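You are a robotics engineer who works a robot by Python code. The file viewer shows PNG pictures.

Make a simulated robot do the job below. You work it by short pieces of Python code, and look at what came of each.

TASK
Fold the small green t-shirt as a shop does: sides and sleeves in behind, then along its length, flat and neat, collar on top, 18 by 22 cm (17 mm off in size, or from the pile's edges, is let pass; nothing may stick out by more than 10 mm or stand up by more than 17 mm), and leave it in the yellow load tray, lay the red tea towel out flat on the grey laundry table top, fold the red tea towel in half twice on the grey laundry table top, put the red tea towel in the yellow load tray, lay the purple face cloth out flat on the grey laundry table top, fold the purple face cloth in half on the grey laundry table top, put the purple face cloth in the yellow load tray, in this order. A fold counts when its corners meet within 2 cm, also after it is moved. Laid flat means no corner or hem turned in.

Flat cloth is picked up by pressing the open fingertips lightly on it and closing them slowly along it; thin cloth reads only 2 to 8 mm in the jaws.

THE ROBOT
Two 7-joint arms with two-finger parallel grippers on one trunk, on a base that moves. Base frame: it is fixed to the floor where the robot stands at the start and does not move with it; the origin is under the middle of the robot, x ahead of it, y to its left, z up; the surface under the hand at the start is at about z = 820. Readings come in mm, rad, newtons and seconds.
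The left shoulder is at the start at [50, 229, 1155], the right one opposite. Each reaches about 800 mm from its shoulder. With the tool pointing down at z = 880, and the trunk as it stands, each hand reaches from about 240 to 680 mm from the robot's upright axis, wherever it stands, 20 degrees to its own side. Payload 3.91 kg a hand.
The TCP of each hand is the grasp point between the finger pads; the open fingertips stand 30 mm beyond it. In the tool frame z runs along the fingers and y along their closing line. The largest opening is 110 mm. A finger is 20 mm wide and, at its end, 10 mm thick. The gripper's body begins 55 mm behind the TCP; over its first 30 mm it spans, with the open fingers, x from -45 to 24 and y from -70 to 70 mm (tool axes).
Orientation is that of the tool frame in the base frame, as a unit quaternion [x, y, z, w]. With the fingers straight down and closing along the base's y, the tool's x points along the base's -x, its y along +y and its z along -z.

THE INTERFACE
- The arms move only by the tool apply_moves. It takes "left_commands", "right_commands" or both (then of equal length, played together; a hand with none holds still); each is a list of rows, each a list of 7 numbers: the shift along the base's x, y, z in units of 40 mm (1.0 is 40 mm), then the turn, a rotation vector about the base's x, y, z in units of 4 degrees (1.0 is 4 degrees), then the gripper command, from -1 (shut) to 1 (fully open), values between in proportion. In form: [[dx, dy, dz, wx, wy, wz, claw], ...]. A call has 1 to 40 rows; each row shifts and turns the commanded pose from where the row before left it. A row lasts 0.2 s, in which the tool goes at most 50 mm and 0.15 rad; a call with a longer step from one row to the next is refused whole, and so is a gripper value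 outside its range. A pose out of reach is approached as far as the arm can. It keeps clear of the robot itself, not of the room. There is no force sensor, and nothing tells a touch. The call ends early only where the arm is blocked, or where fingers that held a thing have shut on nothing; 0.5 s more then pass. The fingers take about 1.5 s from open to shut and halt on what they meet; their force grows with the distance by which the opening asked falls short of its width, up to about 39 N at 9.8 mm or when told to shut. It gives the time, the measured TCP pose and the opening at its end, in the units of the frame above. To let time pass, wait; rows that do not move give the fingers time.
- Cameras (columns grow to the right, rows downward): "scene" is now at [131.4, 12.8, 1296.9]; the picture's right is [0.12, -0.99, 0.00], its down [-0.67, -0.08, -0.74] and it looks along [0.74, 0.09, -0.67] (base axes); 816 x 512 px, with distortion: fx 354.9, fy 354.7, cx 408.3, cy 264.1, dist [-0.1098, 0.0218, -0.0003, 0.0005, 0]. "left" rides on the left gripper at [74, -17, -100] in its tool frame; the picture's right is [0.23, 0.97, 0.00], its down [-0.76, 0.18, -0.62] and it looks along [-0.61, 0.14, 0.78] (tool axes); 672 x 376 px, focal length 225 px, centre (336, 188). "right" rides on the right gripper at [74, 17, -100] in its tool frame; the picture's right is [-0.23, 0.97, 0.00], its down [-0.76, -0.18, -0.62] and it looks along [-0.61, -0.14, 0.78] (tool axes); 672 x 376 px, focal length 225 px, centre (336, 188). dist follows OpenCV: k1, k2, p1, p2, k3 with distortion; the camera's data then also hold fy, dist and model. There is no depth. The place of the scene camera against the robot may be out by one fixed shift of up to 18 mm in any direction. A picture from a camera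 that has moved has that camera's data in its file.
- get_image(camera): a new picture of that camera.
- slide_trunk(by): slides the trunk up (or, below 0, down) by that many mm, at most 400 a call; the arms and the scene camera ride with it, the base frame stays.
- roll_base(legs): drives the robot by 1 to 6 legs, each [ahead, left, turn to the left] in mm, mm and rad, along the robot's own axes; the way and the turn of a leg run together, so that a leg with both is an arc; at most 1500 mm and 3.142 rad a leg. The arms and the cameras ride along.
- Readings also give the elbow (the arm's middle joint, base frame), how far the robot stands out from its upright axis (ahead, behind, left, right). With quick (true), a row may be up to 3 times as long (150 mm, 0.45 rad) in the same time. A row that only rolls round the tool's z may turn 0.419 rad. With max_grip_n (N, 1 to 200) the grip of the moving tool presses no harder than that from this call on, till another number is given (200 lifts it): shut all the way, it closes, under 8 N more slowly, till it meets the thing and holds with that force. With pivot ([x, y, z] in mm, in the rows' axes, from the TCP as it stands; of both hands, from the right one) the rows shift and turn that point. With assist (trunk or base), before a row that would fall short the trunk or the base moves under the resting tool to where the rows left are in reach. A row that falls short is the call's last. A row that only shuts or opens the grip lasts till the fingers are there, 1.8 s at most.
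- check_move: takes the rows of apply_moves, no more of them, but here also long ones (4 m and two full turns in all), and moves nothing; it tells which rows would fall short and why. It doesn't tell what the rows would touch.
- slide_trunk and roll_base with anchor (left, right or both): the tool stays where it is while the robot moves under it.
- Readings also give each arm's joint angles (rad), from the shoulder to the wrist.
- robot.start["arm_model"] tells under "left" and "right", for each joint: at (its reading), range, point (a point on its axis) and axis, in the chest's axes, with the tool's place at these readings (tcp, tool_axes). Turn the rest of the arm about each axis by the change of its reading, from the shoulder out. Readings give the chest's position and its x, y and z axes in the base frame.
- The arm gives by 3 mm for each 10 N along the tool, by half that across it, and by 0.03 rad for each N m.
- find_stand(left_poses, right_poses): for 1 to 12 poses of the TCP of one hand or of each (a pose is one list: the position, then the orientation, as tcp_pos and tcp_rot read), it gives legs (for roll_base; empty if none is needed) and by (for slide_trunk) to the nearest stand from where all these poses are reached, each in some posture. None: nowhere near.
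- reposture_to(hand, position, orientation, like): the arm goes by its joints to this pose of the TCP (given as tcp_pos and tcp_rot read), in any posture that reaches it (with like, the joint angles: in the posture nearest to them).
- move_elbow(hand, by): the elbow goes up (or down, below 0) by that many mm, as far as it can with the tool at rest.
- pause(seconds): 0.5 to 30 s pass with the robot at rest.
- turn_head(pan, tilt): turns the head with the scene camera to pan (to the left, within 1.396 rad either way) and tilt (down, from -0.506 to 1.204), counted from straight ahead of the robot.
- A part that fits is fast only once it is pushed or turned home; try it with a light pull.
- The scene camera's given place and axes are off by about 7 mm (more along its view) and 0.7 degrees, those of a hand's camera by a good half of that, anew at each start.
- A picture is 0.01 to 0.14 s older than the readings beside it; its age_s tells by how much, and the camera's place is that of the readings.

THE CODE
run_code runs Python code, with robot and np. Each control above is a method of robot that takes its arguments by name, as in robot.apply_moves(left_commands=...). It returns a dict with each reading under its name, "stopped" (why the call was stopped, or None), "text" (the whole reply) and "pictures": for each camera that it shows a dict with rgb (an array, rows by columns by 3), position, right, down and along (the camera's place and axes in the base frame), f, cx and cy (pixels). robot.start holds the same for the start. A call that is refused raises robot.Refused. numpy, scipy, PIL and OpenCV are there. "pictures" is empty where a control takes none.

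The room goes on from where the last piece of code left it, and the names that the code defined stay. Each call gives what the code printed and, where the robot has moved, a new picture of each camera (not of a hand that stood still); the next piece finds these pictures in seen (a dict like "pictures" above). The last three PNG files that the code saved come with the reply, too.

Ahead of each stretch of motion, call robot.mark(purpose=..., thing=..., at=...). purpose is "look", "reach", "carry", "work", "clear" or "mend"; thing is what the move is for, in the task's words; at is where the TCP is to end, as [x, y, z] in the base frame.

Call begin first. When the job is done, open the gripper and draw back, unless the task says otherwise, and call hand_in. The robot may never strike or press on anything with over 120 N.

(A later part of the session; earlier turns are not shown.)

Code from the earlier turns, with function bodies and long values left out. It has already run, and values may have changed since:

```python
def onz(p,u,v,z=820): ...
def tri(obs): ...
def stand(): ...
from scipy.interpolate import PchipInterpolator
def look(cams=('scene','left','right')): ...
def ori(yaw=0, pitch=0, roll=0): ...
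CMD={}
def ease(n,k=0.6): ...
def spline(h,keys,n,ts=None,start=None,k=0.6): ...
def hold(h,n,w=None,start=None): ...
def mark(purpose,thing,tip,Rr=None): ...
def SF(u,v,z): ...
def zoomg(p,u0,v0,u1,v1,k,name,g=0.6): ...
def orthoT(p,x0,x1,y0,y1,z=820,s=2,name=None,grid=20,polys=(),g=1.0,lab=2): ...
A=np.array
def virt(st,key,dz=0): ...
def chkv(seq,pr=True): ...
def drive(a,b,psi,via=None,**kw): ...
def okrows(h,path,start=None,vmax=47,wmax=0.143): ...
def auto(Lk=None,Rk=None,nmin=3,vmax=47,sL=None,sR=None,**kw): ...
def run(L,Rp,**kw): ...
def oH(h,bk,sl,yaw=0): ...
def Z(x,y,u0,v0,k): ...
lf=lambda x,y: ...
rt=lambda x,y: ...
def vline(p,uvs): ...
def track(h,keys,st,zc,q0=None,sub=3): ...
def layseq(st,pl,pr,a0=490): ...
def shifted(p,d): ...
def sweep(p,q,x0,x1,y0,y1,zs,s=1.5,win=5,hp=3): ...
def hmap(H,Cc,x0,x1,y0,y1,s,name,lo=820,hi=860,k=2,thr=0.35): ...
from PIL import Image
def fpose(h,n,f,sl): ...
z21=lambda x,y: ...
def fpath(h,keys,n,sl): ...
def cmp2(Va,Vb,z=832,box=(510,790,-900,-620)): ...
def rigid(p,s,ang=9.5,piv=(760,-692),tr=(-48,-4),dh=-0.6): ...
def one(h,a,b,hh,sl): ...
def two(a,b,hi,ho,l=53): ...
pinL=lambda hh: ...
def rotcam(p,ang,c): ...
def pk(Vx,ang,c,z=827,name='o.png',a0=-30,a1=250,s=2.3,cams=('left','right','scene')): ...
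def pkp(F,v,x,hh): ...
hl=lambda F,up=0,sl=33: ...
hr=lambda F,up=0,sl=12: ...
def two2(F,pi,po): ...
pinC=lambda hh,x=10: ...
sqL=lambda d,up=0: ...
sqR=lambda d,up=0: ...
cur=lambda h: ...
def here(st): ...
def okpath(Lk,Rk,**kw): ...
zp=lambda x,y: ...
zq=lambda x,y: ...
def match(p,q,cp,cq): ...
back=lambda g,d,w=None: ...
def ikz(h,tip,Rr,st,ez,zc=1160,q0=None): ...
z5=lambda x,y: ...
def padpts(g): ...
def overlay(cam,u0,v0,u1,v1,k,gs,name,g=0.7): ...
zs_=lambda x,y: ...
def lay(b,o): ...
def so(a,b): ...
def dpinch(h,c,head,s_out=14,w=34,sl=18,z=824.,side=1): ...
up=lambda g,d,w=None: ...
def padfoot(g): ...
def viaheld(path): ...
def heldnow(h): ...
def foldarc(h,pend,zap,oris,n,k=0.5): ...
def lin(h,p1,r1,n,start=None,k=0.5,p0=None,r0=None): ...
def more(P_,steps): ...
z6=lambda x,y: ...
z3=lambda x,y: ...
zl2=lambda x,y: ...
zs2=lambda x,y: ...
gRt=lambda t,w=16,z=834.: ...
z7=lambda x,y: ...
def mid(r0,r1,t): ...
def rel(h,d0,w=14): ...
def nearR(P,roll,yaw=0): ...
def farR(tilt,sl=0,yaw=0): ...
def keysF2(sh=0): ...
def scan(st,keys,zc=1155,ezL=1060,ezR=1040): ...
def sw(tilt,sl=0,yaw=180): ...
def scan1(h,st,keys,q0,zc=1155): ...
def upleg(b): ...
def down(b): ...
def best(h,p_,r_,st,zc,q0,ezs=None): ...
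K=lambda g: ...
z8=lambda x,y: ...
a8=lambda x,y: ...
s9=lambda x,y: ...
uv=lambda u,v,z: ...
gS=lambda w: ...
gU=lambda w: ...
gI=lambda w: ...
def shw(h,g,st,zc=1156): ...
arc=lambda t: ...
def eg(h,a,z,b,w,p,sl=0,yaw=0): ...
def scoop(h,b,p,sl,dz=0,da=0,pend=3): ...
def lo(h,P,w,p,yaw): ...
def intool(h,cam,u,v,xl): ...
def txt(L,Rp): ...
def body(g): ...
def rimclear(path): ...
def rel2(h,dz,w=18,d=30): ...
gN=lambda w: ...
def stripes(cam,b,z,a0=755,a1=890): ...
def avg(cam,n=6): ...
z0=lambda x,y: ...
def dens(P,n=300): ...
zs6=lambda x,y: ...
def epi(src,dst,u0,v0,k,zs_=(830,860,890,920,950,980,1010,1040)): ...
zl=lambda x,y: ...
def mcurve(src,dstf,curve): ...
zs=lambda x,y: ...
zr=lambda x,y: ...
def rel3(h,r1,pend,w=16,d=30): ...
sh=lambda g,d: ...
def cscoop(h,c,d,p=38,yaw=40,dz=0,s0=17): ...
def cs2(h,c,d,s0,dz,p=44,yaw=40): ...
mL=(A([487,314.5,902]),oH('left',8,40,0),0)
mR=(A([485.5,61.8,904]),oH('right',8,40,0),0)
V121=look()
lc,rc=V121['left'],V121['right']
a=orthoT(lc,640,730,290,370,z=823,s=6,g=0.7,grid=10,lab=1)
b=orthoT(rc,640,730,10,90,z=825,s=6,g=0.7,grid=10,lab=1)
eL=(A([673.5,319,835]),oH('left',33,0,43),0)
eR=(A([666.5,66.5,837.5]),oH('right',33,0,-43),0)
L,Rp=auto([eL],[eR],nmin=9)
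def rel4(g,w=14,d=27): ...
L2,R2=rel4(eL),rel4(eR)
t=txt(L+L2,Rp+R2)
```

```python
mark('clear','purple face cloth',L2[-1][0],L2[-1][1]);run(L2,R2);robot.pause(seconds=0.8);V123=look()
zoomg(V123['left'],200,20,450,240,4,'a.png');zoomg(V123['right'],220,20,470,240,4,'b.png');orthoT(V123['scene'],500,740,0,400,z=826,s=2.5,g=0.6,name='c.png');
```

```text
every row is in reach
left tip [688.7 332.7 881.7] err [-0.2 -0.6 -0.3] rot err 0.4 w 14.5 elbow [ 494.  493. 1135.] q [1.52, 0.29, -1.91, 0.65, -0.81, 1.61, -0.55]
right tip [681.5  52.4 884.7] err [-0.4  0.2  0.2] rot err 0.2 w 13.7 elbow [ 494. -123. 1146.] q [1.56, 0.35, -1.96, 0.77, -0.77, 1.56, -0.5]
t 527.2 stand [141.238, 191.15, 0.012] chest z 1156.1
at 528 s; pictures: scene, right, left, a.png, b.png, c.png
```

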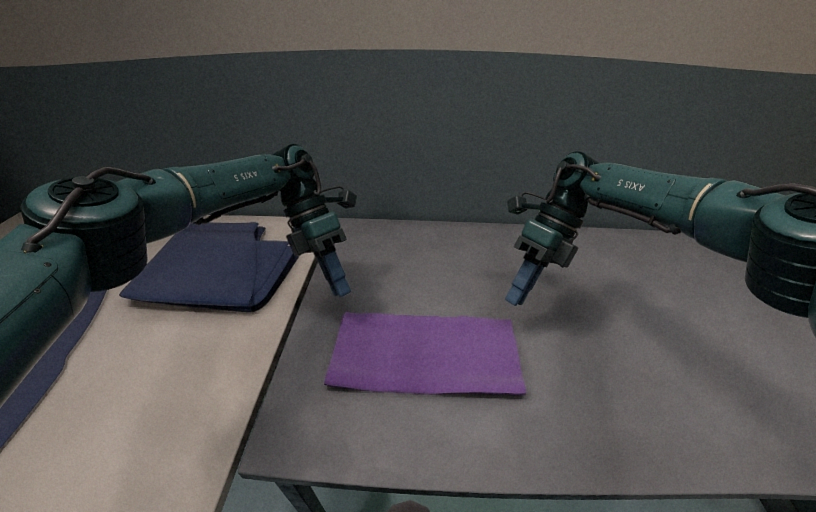

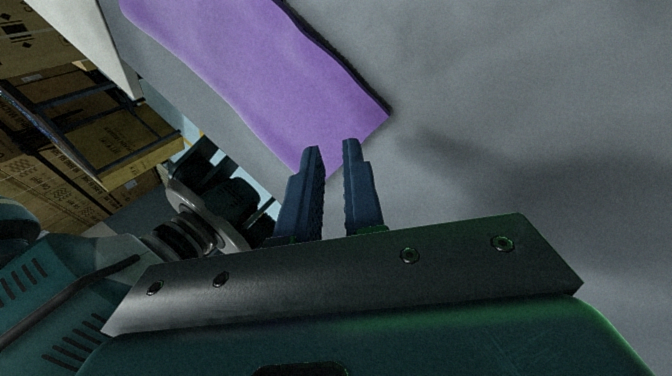

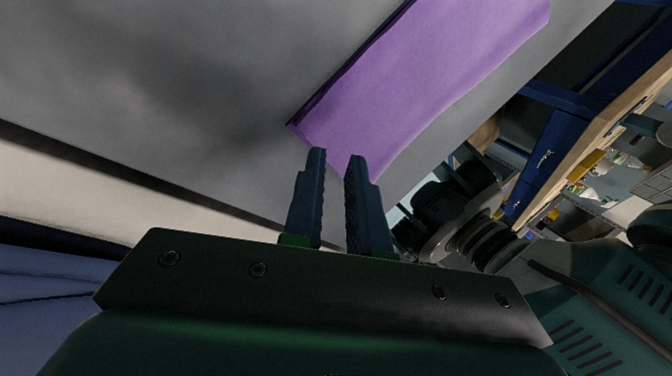

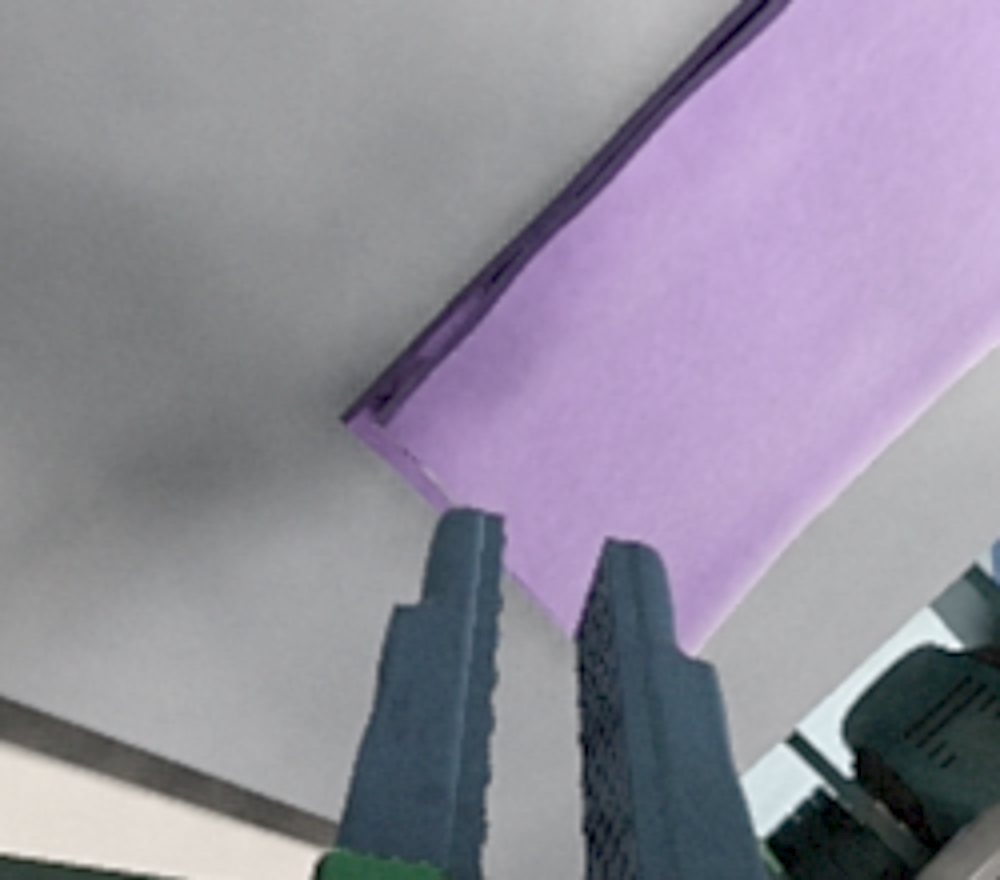

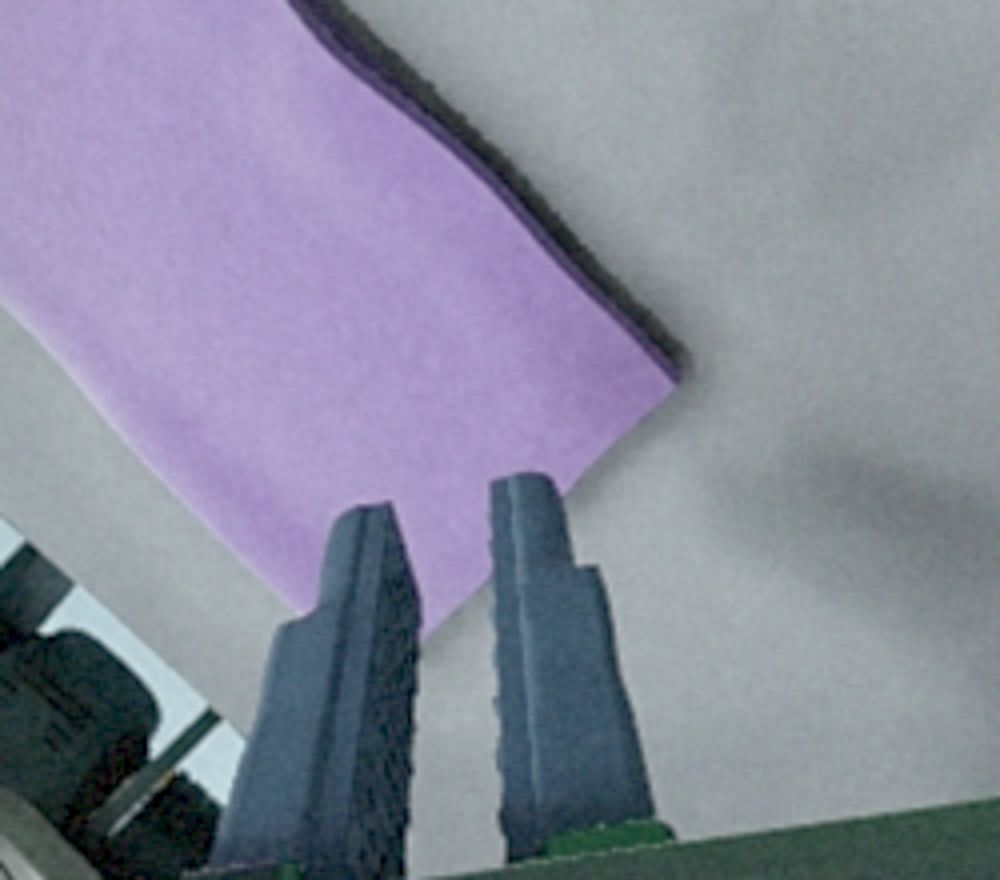

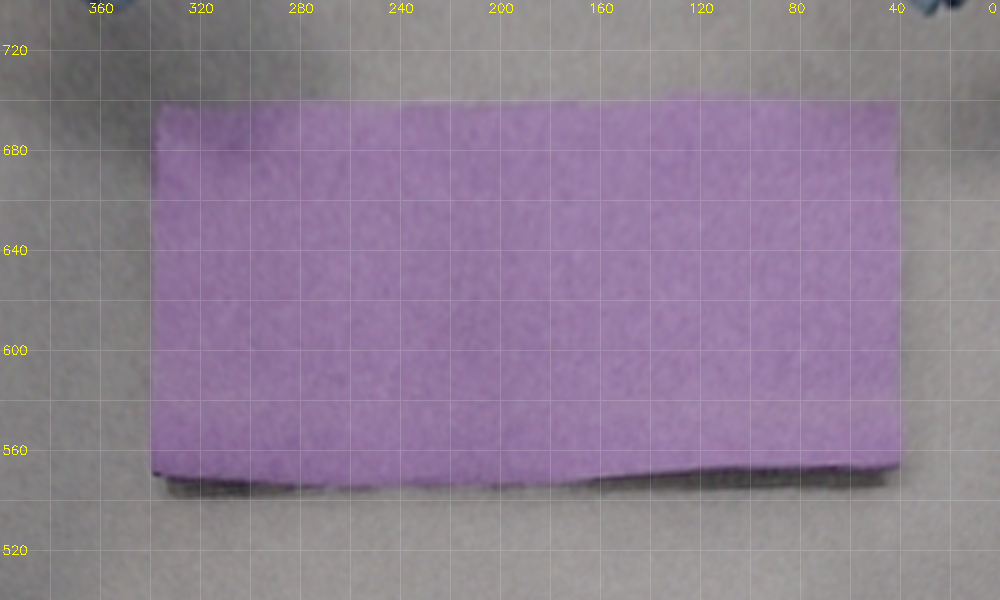

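```python
rc=V123['right'];print('top right corner',onz(rc,*Z(680,382,220,20,4),829),'left',onz(V123['left'],*Z(343,418,200,20,4),823),onz(V123['left'],*Z(380,422,200,20,4),827))
Pc=A([640,190,826.]);Rv=lambda ph:ori(-180+ph)
phs=[0,57,110,140,160,180];ca=[640,615,590,565,530,484];cb=[190,165,145,137,133,130]
g0=(Pc,Rv(0),66)
wLf=(A([570,385,935]),oH('left',-5,20,0),30)
L,Rp=auto([wLf],[(Pc+[8,-25,58],mid(CMD['right'][1],Rv(0),.8),55),up(g0,25),g0],nmin=10)
n=26;ph=180*np.clip(ease(n,0.5),0,1)
Rr2=[(A([PchipInterpolator(phs,ca)(p),PchipInterpolator(phs,cb)(p),826.]),Rv(p),66) for p in ph]
gE=(A([445,130,826.]),Rv(180),66)
Rr2+=[(gE[0]+[d,0,0],gE[1],66) for d in(26,13,4,0)]+[gE,up(gE,5),up(gE,22),up(gE,45)]
print(len(Rp),len(Rr2),okrows('right',Rr2,Rp[-1]),txt(L,Rp));print(txt(None,Rp[::2]+[Rp[-1]]+Rr2[::2]))
```

```text
top right corner [694.   42.4 829. ] left [695.8 338.5 823. ] [692.1 333.9 827. ]
11 34 False every row is in reach
every row is in reach
at 528 s; pictures: scene
```

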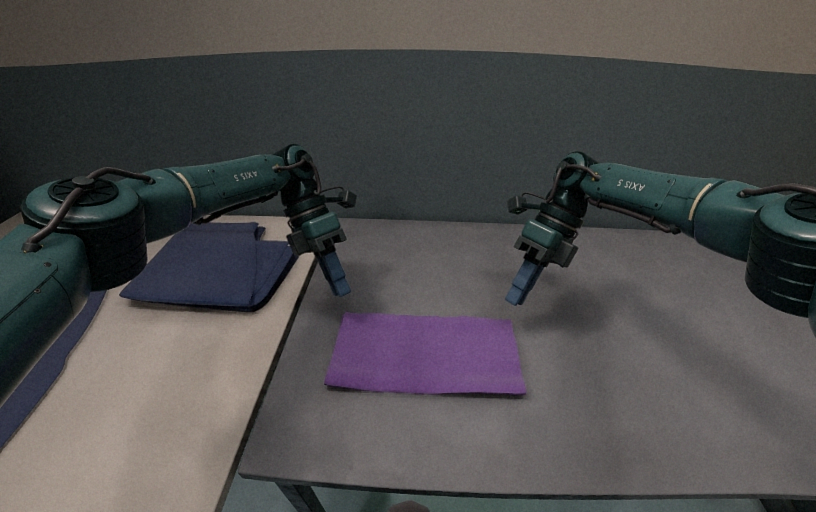

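```python
n=30;ph=180*np.clip(ease(n,0.4),0,1)
Rr2=[(A([PchipInterpolator(phs,ca)(p),PchipInterpolator(phs,cb)(p),826.]),Rv(p),66) for p in ph];print(okrows('right',Rr2,Rp[-1]))
mark('reach','purple face cloth',g0[0],g0[1])
if run(L,Rp):
    mark('carry','purple face cloth',Rr2[-1][0],Rr2[-1][1]);run(None,Rr2)
V124=look();orthoT(V124['scene'],380,700,-80,340,z=826,s=2.5,g=0.6,name='c.png');orthoT(V124['right'],380,700,-80,340,z=828,s=2.5,g=0.6,name='b.png');
```

```text
True
every row is in reach
left tip [570.1 384.1 935.1] err [ 0.1 -0.9  0.1] rot err 0.4 w 28.3 elbow [ 357.  681. 1199.] q [1.87, 1.04, -1.98, 2.01, -1.34, 1.04, -0.74]
right tip [639.6 189.8 826.7] err [-0.4 -0.2  0.7] rot err 0.3 w 63.8 elbow [ 504.  -30. 1200.] q [1.75, 0.04, -2.24, 1.3, -1.16, 1.01, 1.09]
t 530.8 stand [141.238, 191.15, 0.012] chest z 1157.0
every row is in reach
left tip [569.9 384.1 934.7] err [-0.1 -0.9 -0.3] rot err 0.3 w 28.3 elbow [ 357.  681. 1198.] q [1.87, 1.04, -1.98, 2.01, -1.33, 1.04, -0.73]
right tip [483.8 130.  827.8] err [-0.2 -0.   1.8] rot err 0.4 w 66.6 elbow [ 488. -122. 1213.] q [1.8, 0.34, -2.19, 2.06, -1.63, 0.99, -1.47]
t 537.3 stand [141.238, 191.15, 0.012] chest z 1156.0
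at 537 s; pictures: scene, right, left, c.png, b.png
```

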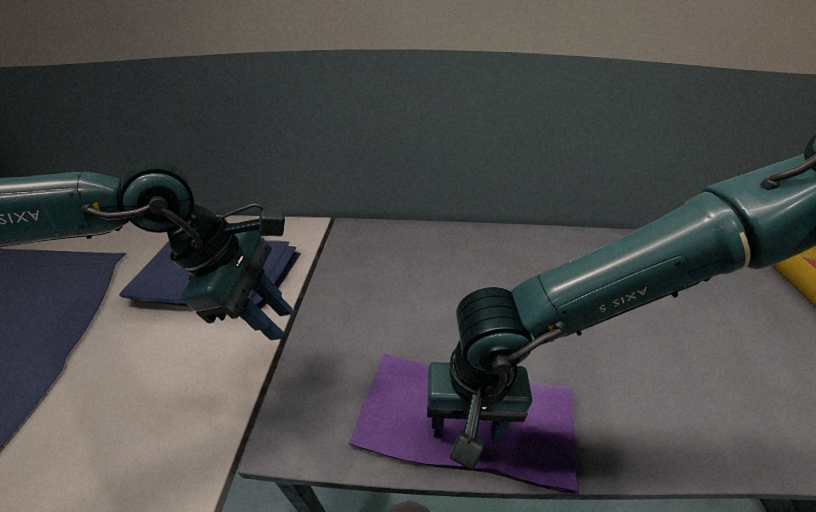

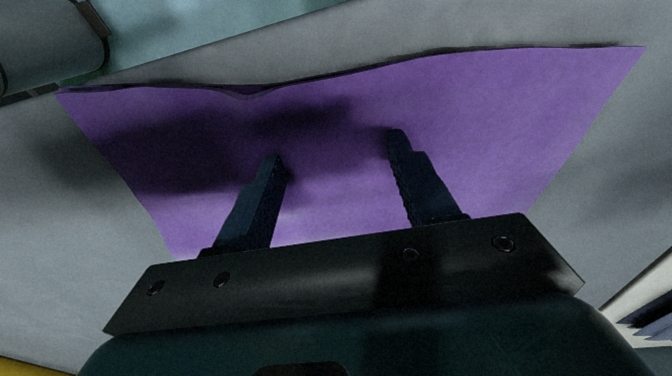

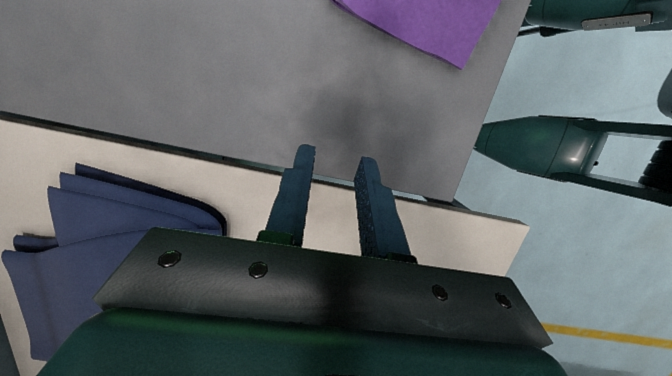

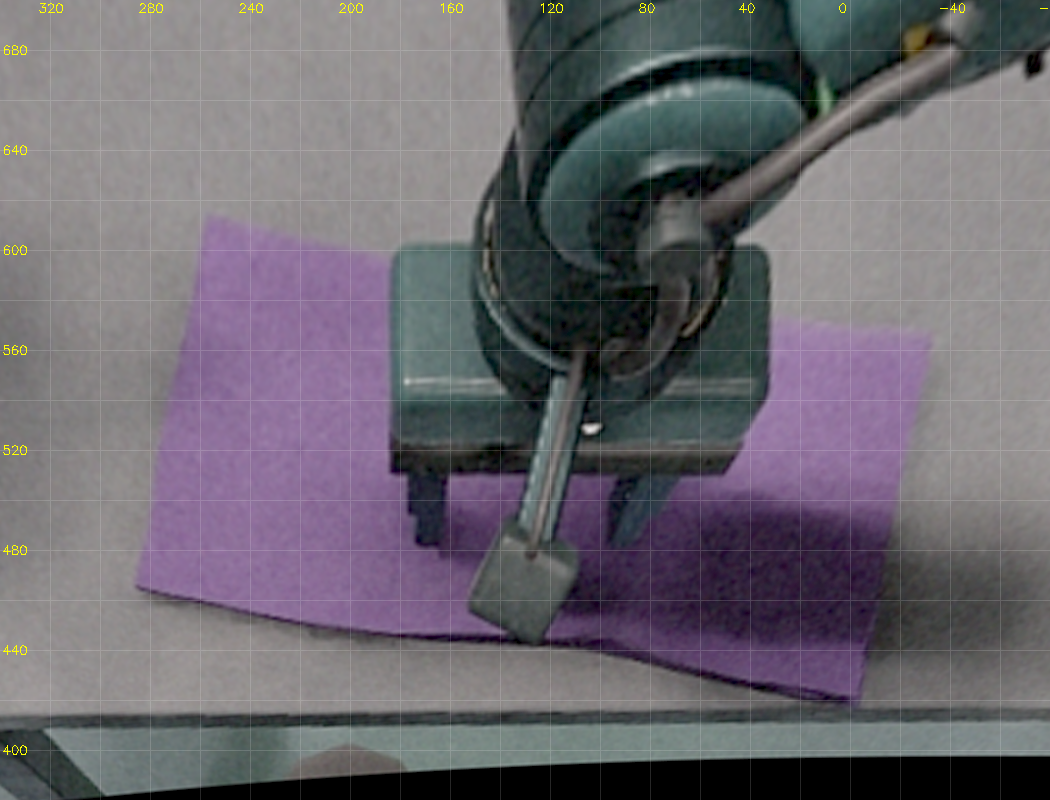

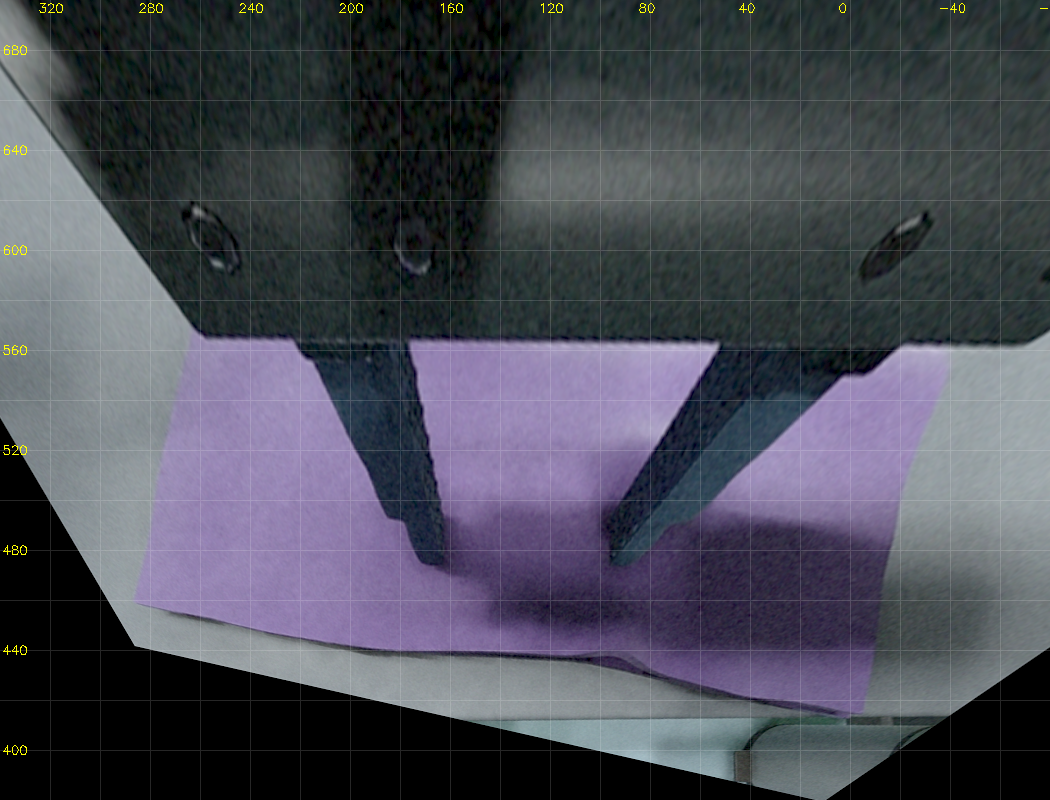

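```python
gE=(A([438,130,826.]),Rv(189.5),66)
_,Rp=auto(None,[(A([470,130,826.]),Rv(188),66),gE],nmin=8)
Rp+=[gE,up(gE,5),up(gE,22),up(gE,44)]
mark('carry','purple face cloth',gE[0],gE[1]);run(None,Rp)
V125=look();orthoT(V125['right'],370,600,-60,320,z=826,s=3,g=0.6,name='b.png');
```

```text
every row is in reach
left tip [570.  384.2 934.8] err [ 0.  -0.8 -0.2] rot err 0.3 w 28.3 elbow [ 357.  681. 1198.] q [1.87, 1.04, -1.98, 2.01, -1.33, 1.04, -0.73]
right tip [437.4 130.  870.1] err [-0.6  0.   0.1] rot err 0.3 w 66.6 elbow [ 481. -127. 1240.] q [1.89, 0.36, -2.12, 2.24, -1.58, 1.05, -1.5]
t 540.5 stand [141.238, 191.15, 0.012] chest z 1156.0
at 541 s; pictures: scene, right, b.png
```

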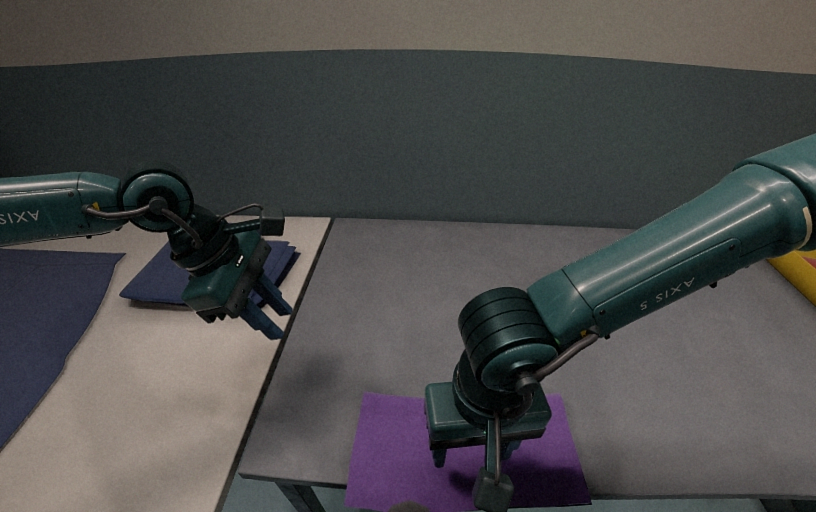

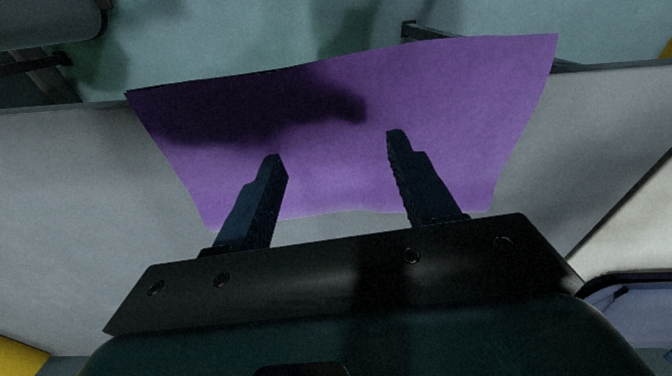

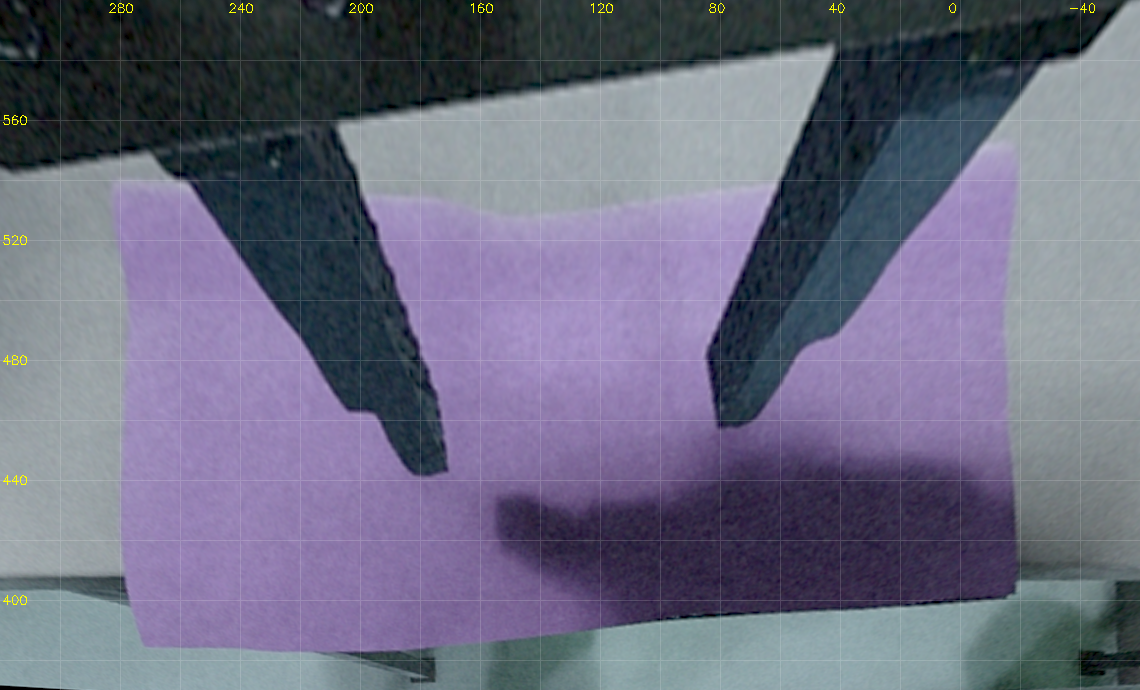

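```python
q0=(A([455,22,828.]),oH('right',0,8,3),13);q1=(A([442,18.5,828.]),oH('right',0,8,0),13)
stK=(-10,191,0.6)
SLp=(A([400,272,872]),oH('left',-42,0,-42),58);SRp=(A([400,8,874]),oH('right',-40,0,0),60)
vL=virt(stK,SLp);vR=virt(stK,SRp)
_,Rp=auto(None,[(A([450,50,868]),mid(CMD['right'][1],q0[1],.8),22),up(q0,18),q0],nmin=8)
_,R2=auto(None,[q1],nmin=4,sR=q0)
R2+=[q1,up(q1,6),up(q1,24)]
_,R3=auto(None,[(A([480,14,874]),mid(q1[1],vR[1],.4),35),vR],nmin=6,sR=R2[-1])
RR=Rp+R2+R3;LL=hold('left',len(Rp))+spline('left',[vL],len(R2+R3))
print(len(RR),okrows('left',LL),txt(LL,RR))
print(chkv([(stK,SLp,SRp),(stK,lo('left',[400,262,792],60,42,-42),lo('right',[406,6,798],60,40,0)),(stK,lo('left',[412,252,829],14,42,-42),lo('right',[420,6,832],14,40,0))],pr=False)[:300])
```

```text
31 True every row is in reach
every row is in reach
at 541 s; pictures: scene
```

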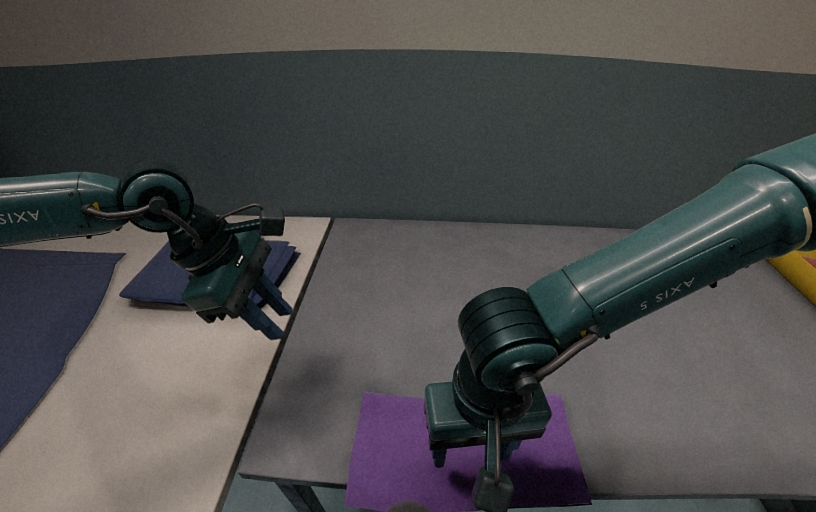

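```python
vL=virt(stK,up(SLp,10));vR=virt(stK,up(SRp,10))
_,R3=auto(None,[(A([480,14,880]),mid(q1[1],vR[1],.4),35),vR],nmin=6,sR=R2[-1])
RR=Rp+R2+R3;LL=hold('left',len(Rp))+spline('left',[vL],len(R2+R3))
mark('carry','purple face cloth',q1[0],q1[1])
if run(LL,RR):
    mark('reach','purple face cloth',SLp[0],SLp[1]);r=drive(*stK);print(r.get('stopped'))
V126=look();orthoT(V126['scene'],360,600,-60,320,z=824,s=3,g=0.6,name='c.png')
zoomg(V126['left'],220,20,470,240,4,'a.png');zoomg(V126['right'],220,20,470,240,4,'b.png')
```

```text
every row is in reach
left tip [551.3 272.2 882. ] err [ 0.2 -0.6 -0. ] rot err 0.3 w 57.3 elbow [ 401.  652. 1147.] q [1.57, 0.89, -2.03, 2.33, -2.6, 0.79, -0.43]
right tip [551.4   8.4 884.1] err [-0.1 -0.4  0.1] rot err 0.2 w 60.1 elbow [ 402. -269. 1170.] q [1.7, 0.9, -2.19, 2.46, -2.67, 1.31, 0.28]
t 547.3 stand [141.238, 191.15, 0.012] chest z 1156.1
left tip [396.9 270.4 882. ] err [0. 0. 0.] rot err 0.0 w 57.3 elbow [ 249.  650. 1147.] q [1.57, 0.88, -2.03, 2.33, -2.6, 0.79, -0.42]
right tip [395.9   7.2 884.5] err [0. 0. 0.] rot err 0.0 w 60.1 elbow [ 246. -270. 1170.] q [1.7, 0.9, -2.18, 2.46, -2.66, 1.3, 0.28]
t 548.9 stand [-10.041, 188.743, 0.003] chest z 1156.1
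None
at 549 s; pictures: scene, right, left, c.png, a.png, b.png
```

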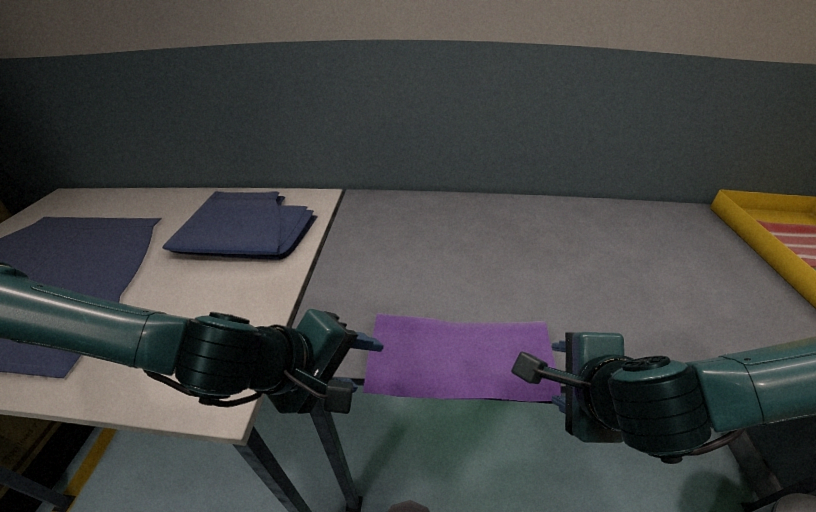

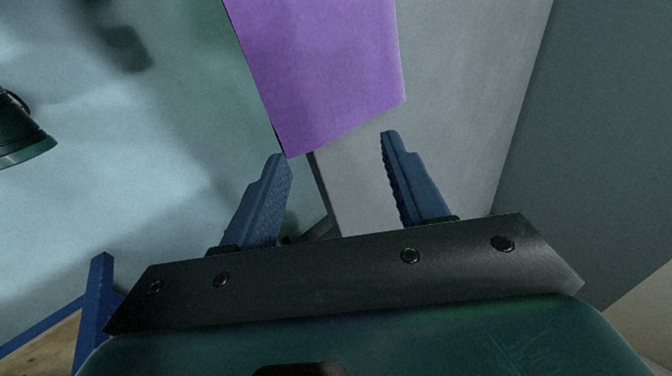

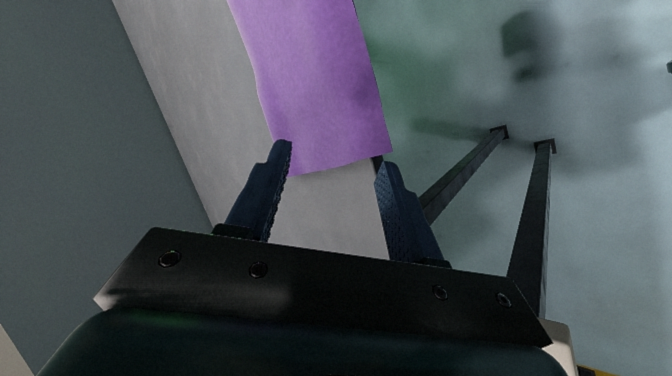

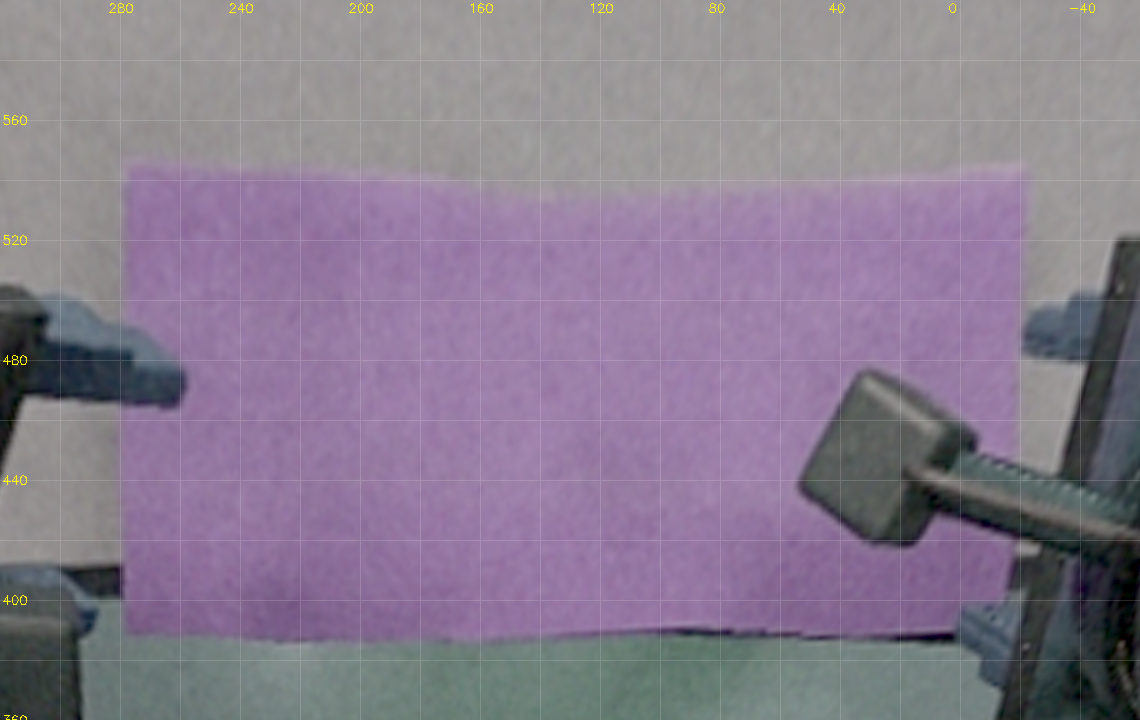

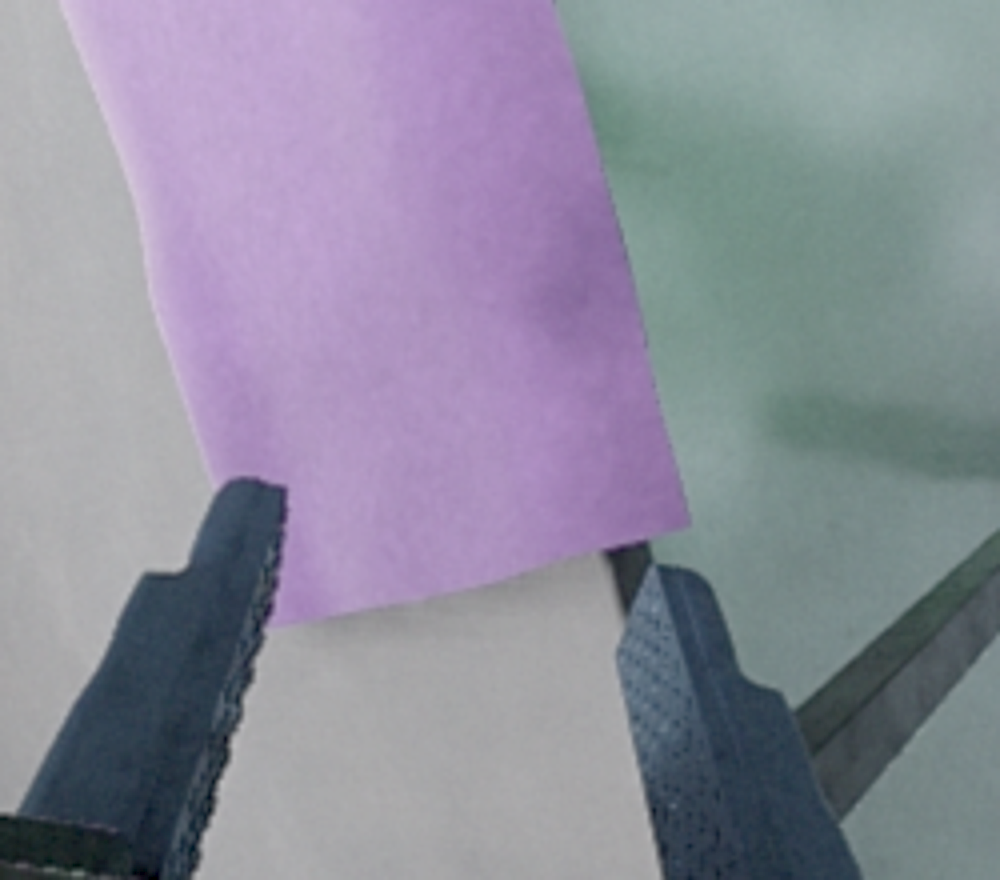

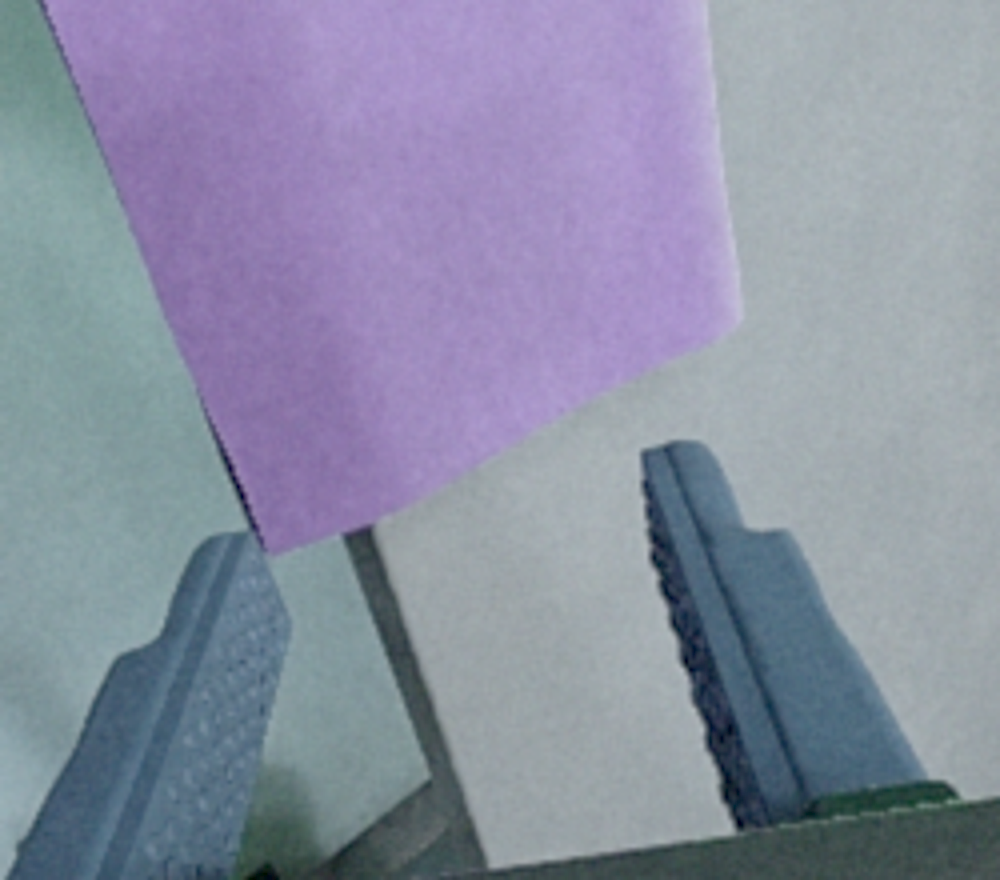

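```python
lc,rc,sc=V126['left'],V126['right'],V126['scene']
print(tri([(lc,*Z(691,524,220,20,4)),(sc,364,393)]),tri([(rc,*Z(270,555,220,20,4)),(V125['right'],126,95)]))
for z in(813,819,825): print(z,'L',onz(lc,*Z(691,524,220,20,4),z),'edge',onz(lc,*Z(603,552,220,20,4),z),onz(lc,*Z(665,875,220,20,4),z),'| R',onz(rc,*Z(270,555,220,20,4),z),'edge',onz(rc,*Z(375,528,220,20,4),z),onz(rc,*Z(490,868,220,20,4),z))
print(lc['position'],rc['position'])
zoomg(avg('left'),360,110,410,170,16,'a.png',g=0.6);zoomg(avg('scene'),350,370,420,410,14,'b.png',g=0.5)
```

```text
(array([389.3, 276.3, 822.2]), [array([ 0.7, -0.5]), array([-0.1, -0.4])]) (array([397.1, -15.6, 822. ]), [array([ 9.2, -0.7]), array([  0.3, -11.6])])
813 L [395.5 277.5 813. ] edge [419.5 278.7 813. ] [430.1 363.2 813. ] | R [392.1 -16.4 813. ] edge [419.5 -24.4 813. ] [ 419.7 -156.5  813. ]
819 L [391.9 276.9 819. ] edge [415.1 278.1 819. ] [425.4 359.6 819. ] | R [390.  -13.2 819. ] edge [416.5 -21.  819. ] [ 416.7 -148.7  819. ]
825 L [388.4 276.3 825. ] edge [410.7 277.4 825. ] [420.6 356.  825. ] | R [387.9 -10.1 825. ] edge [413.5 -17.6 825. ] [ 413.6 -140.8  825. ]
[293.5 260.4 985. ] [330.   77.1 991. ]
at 549 s; pictures: a.png, b.png
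```

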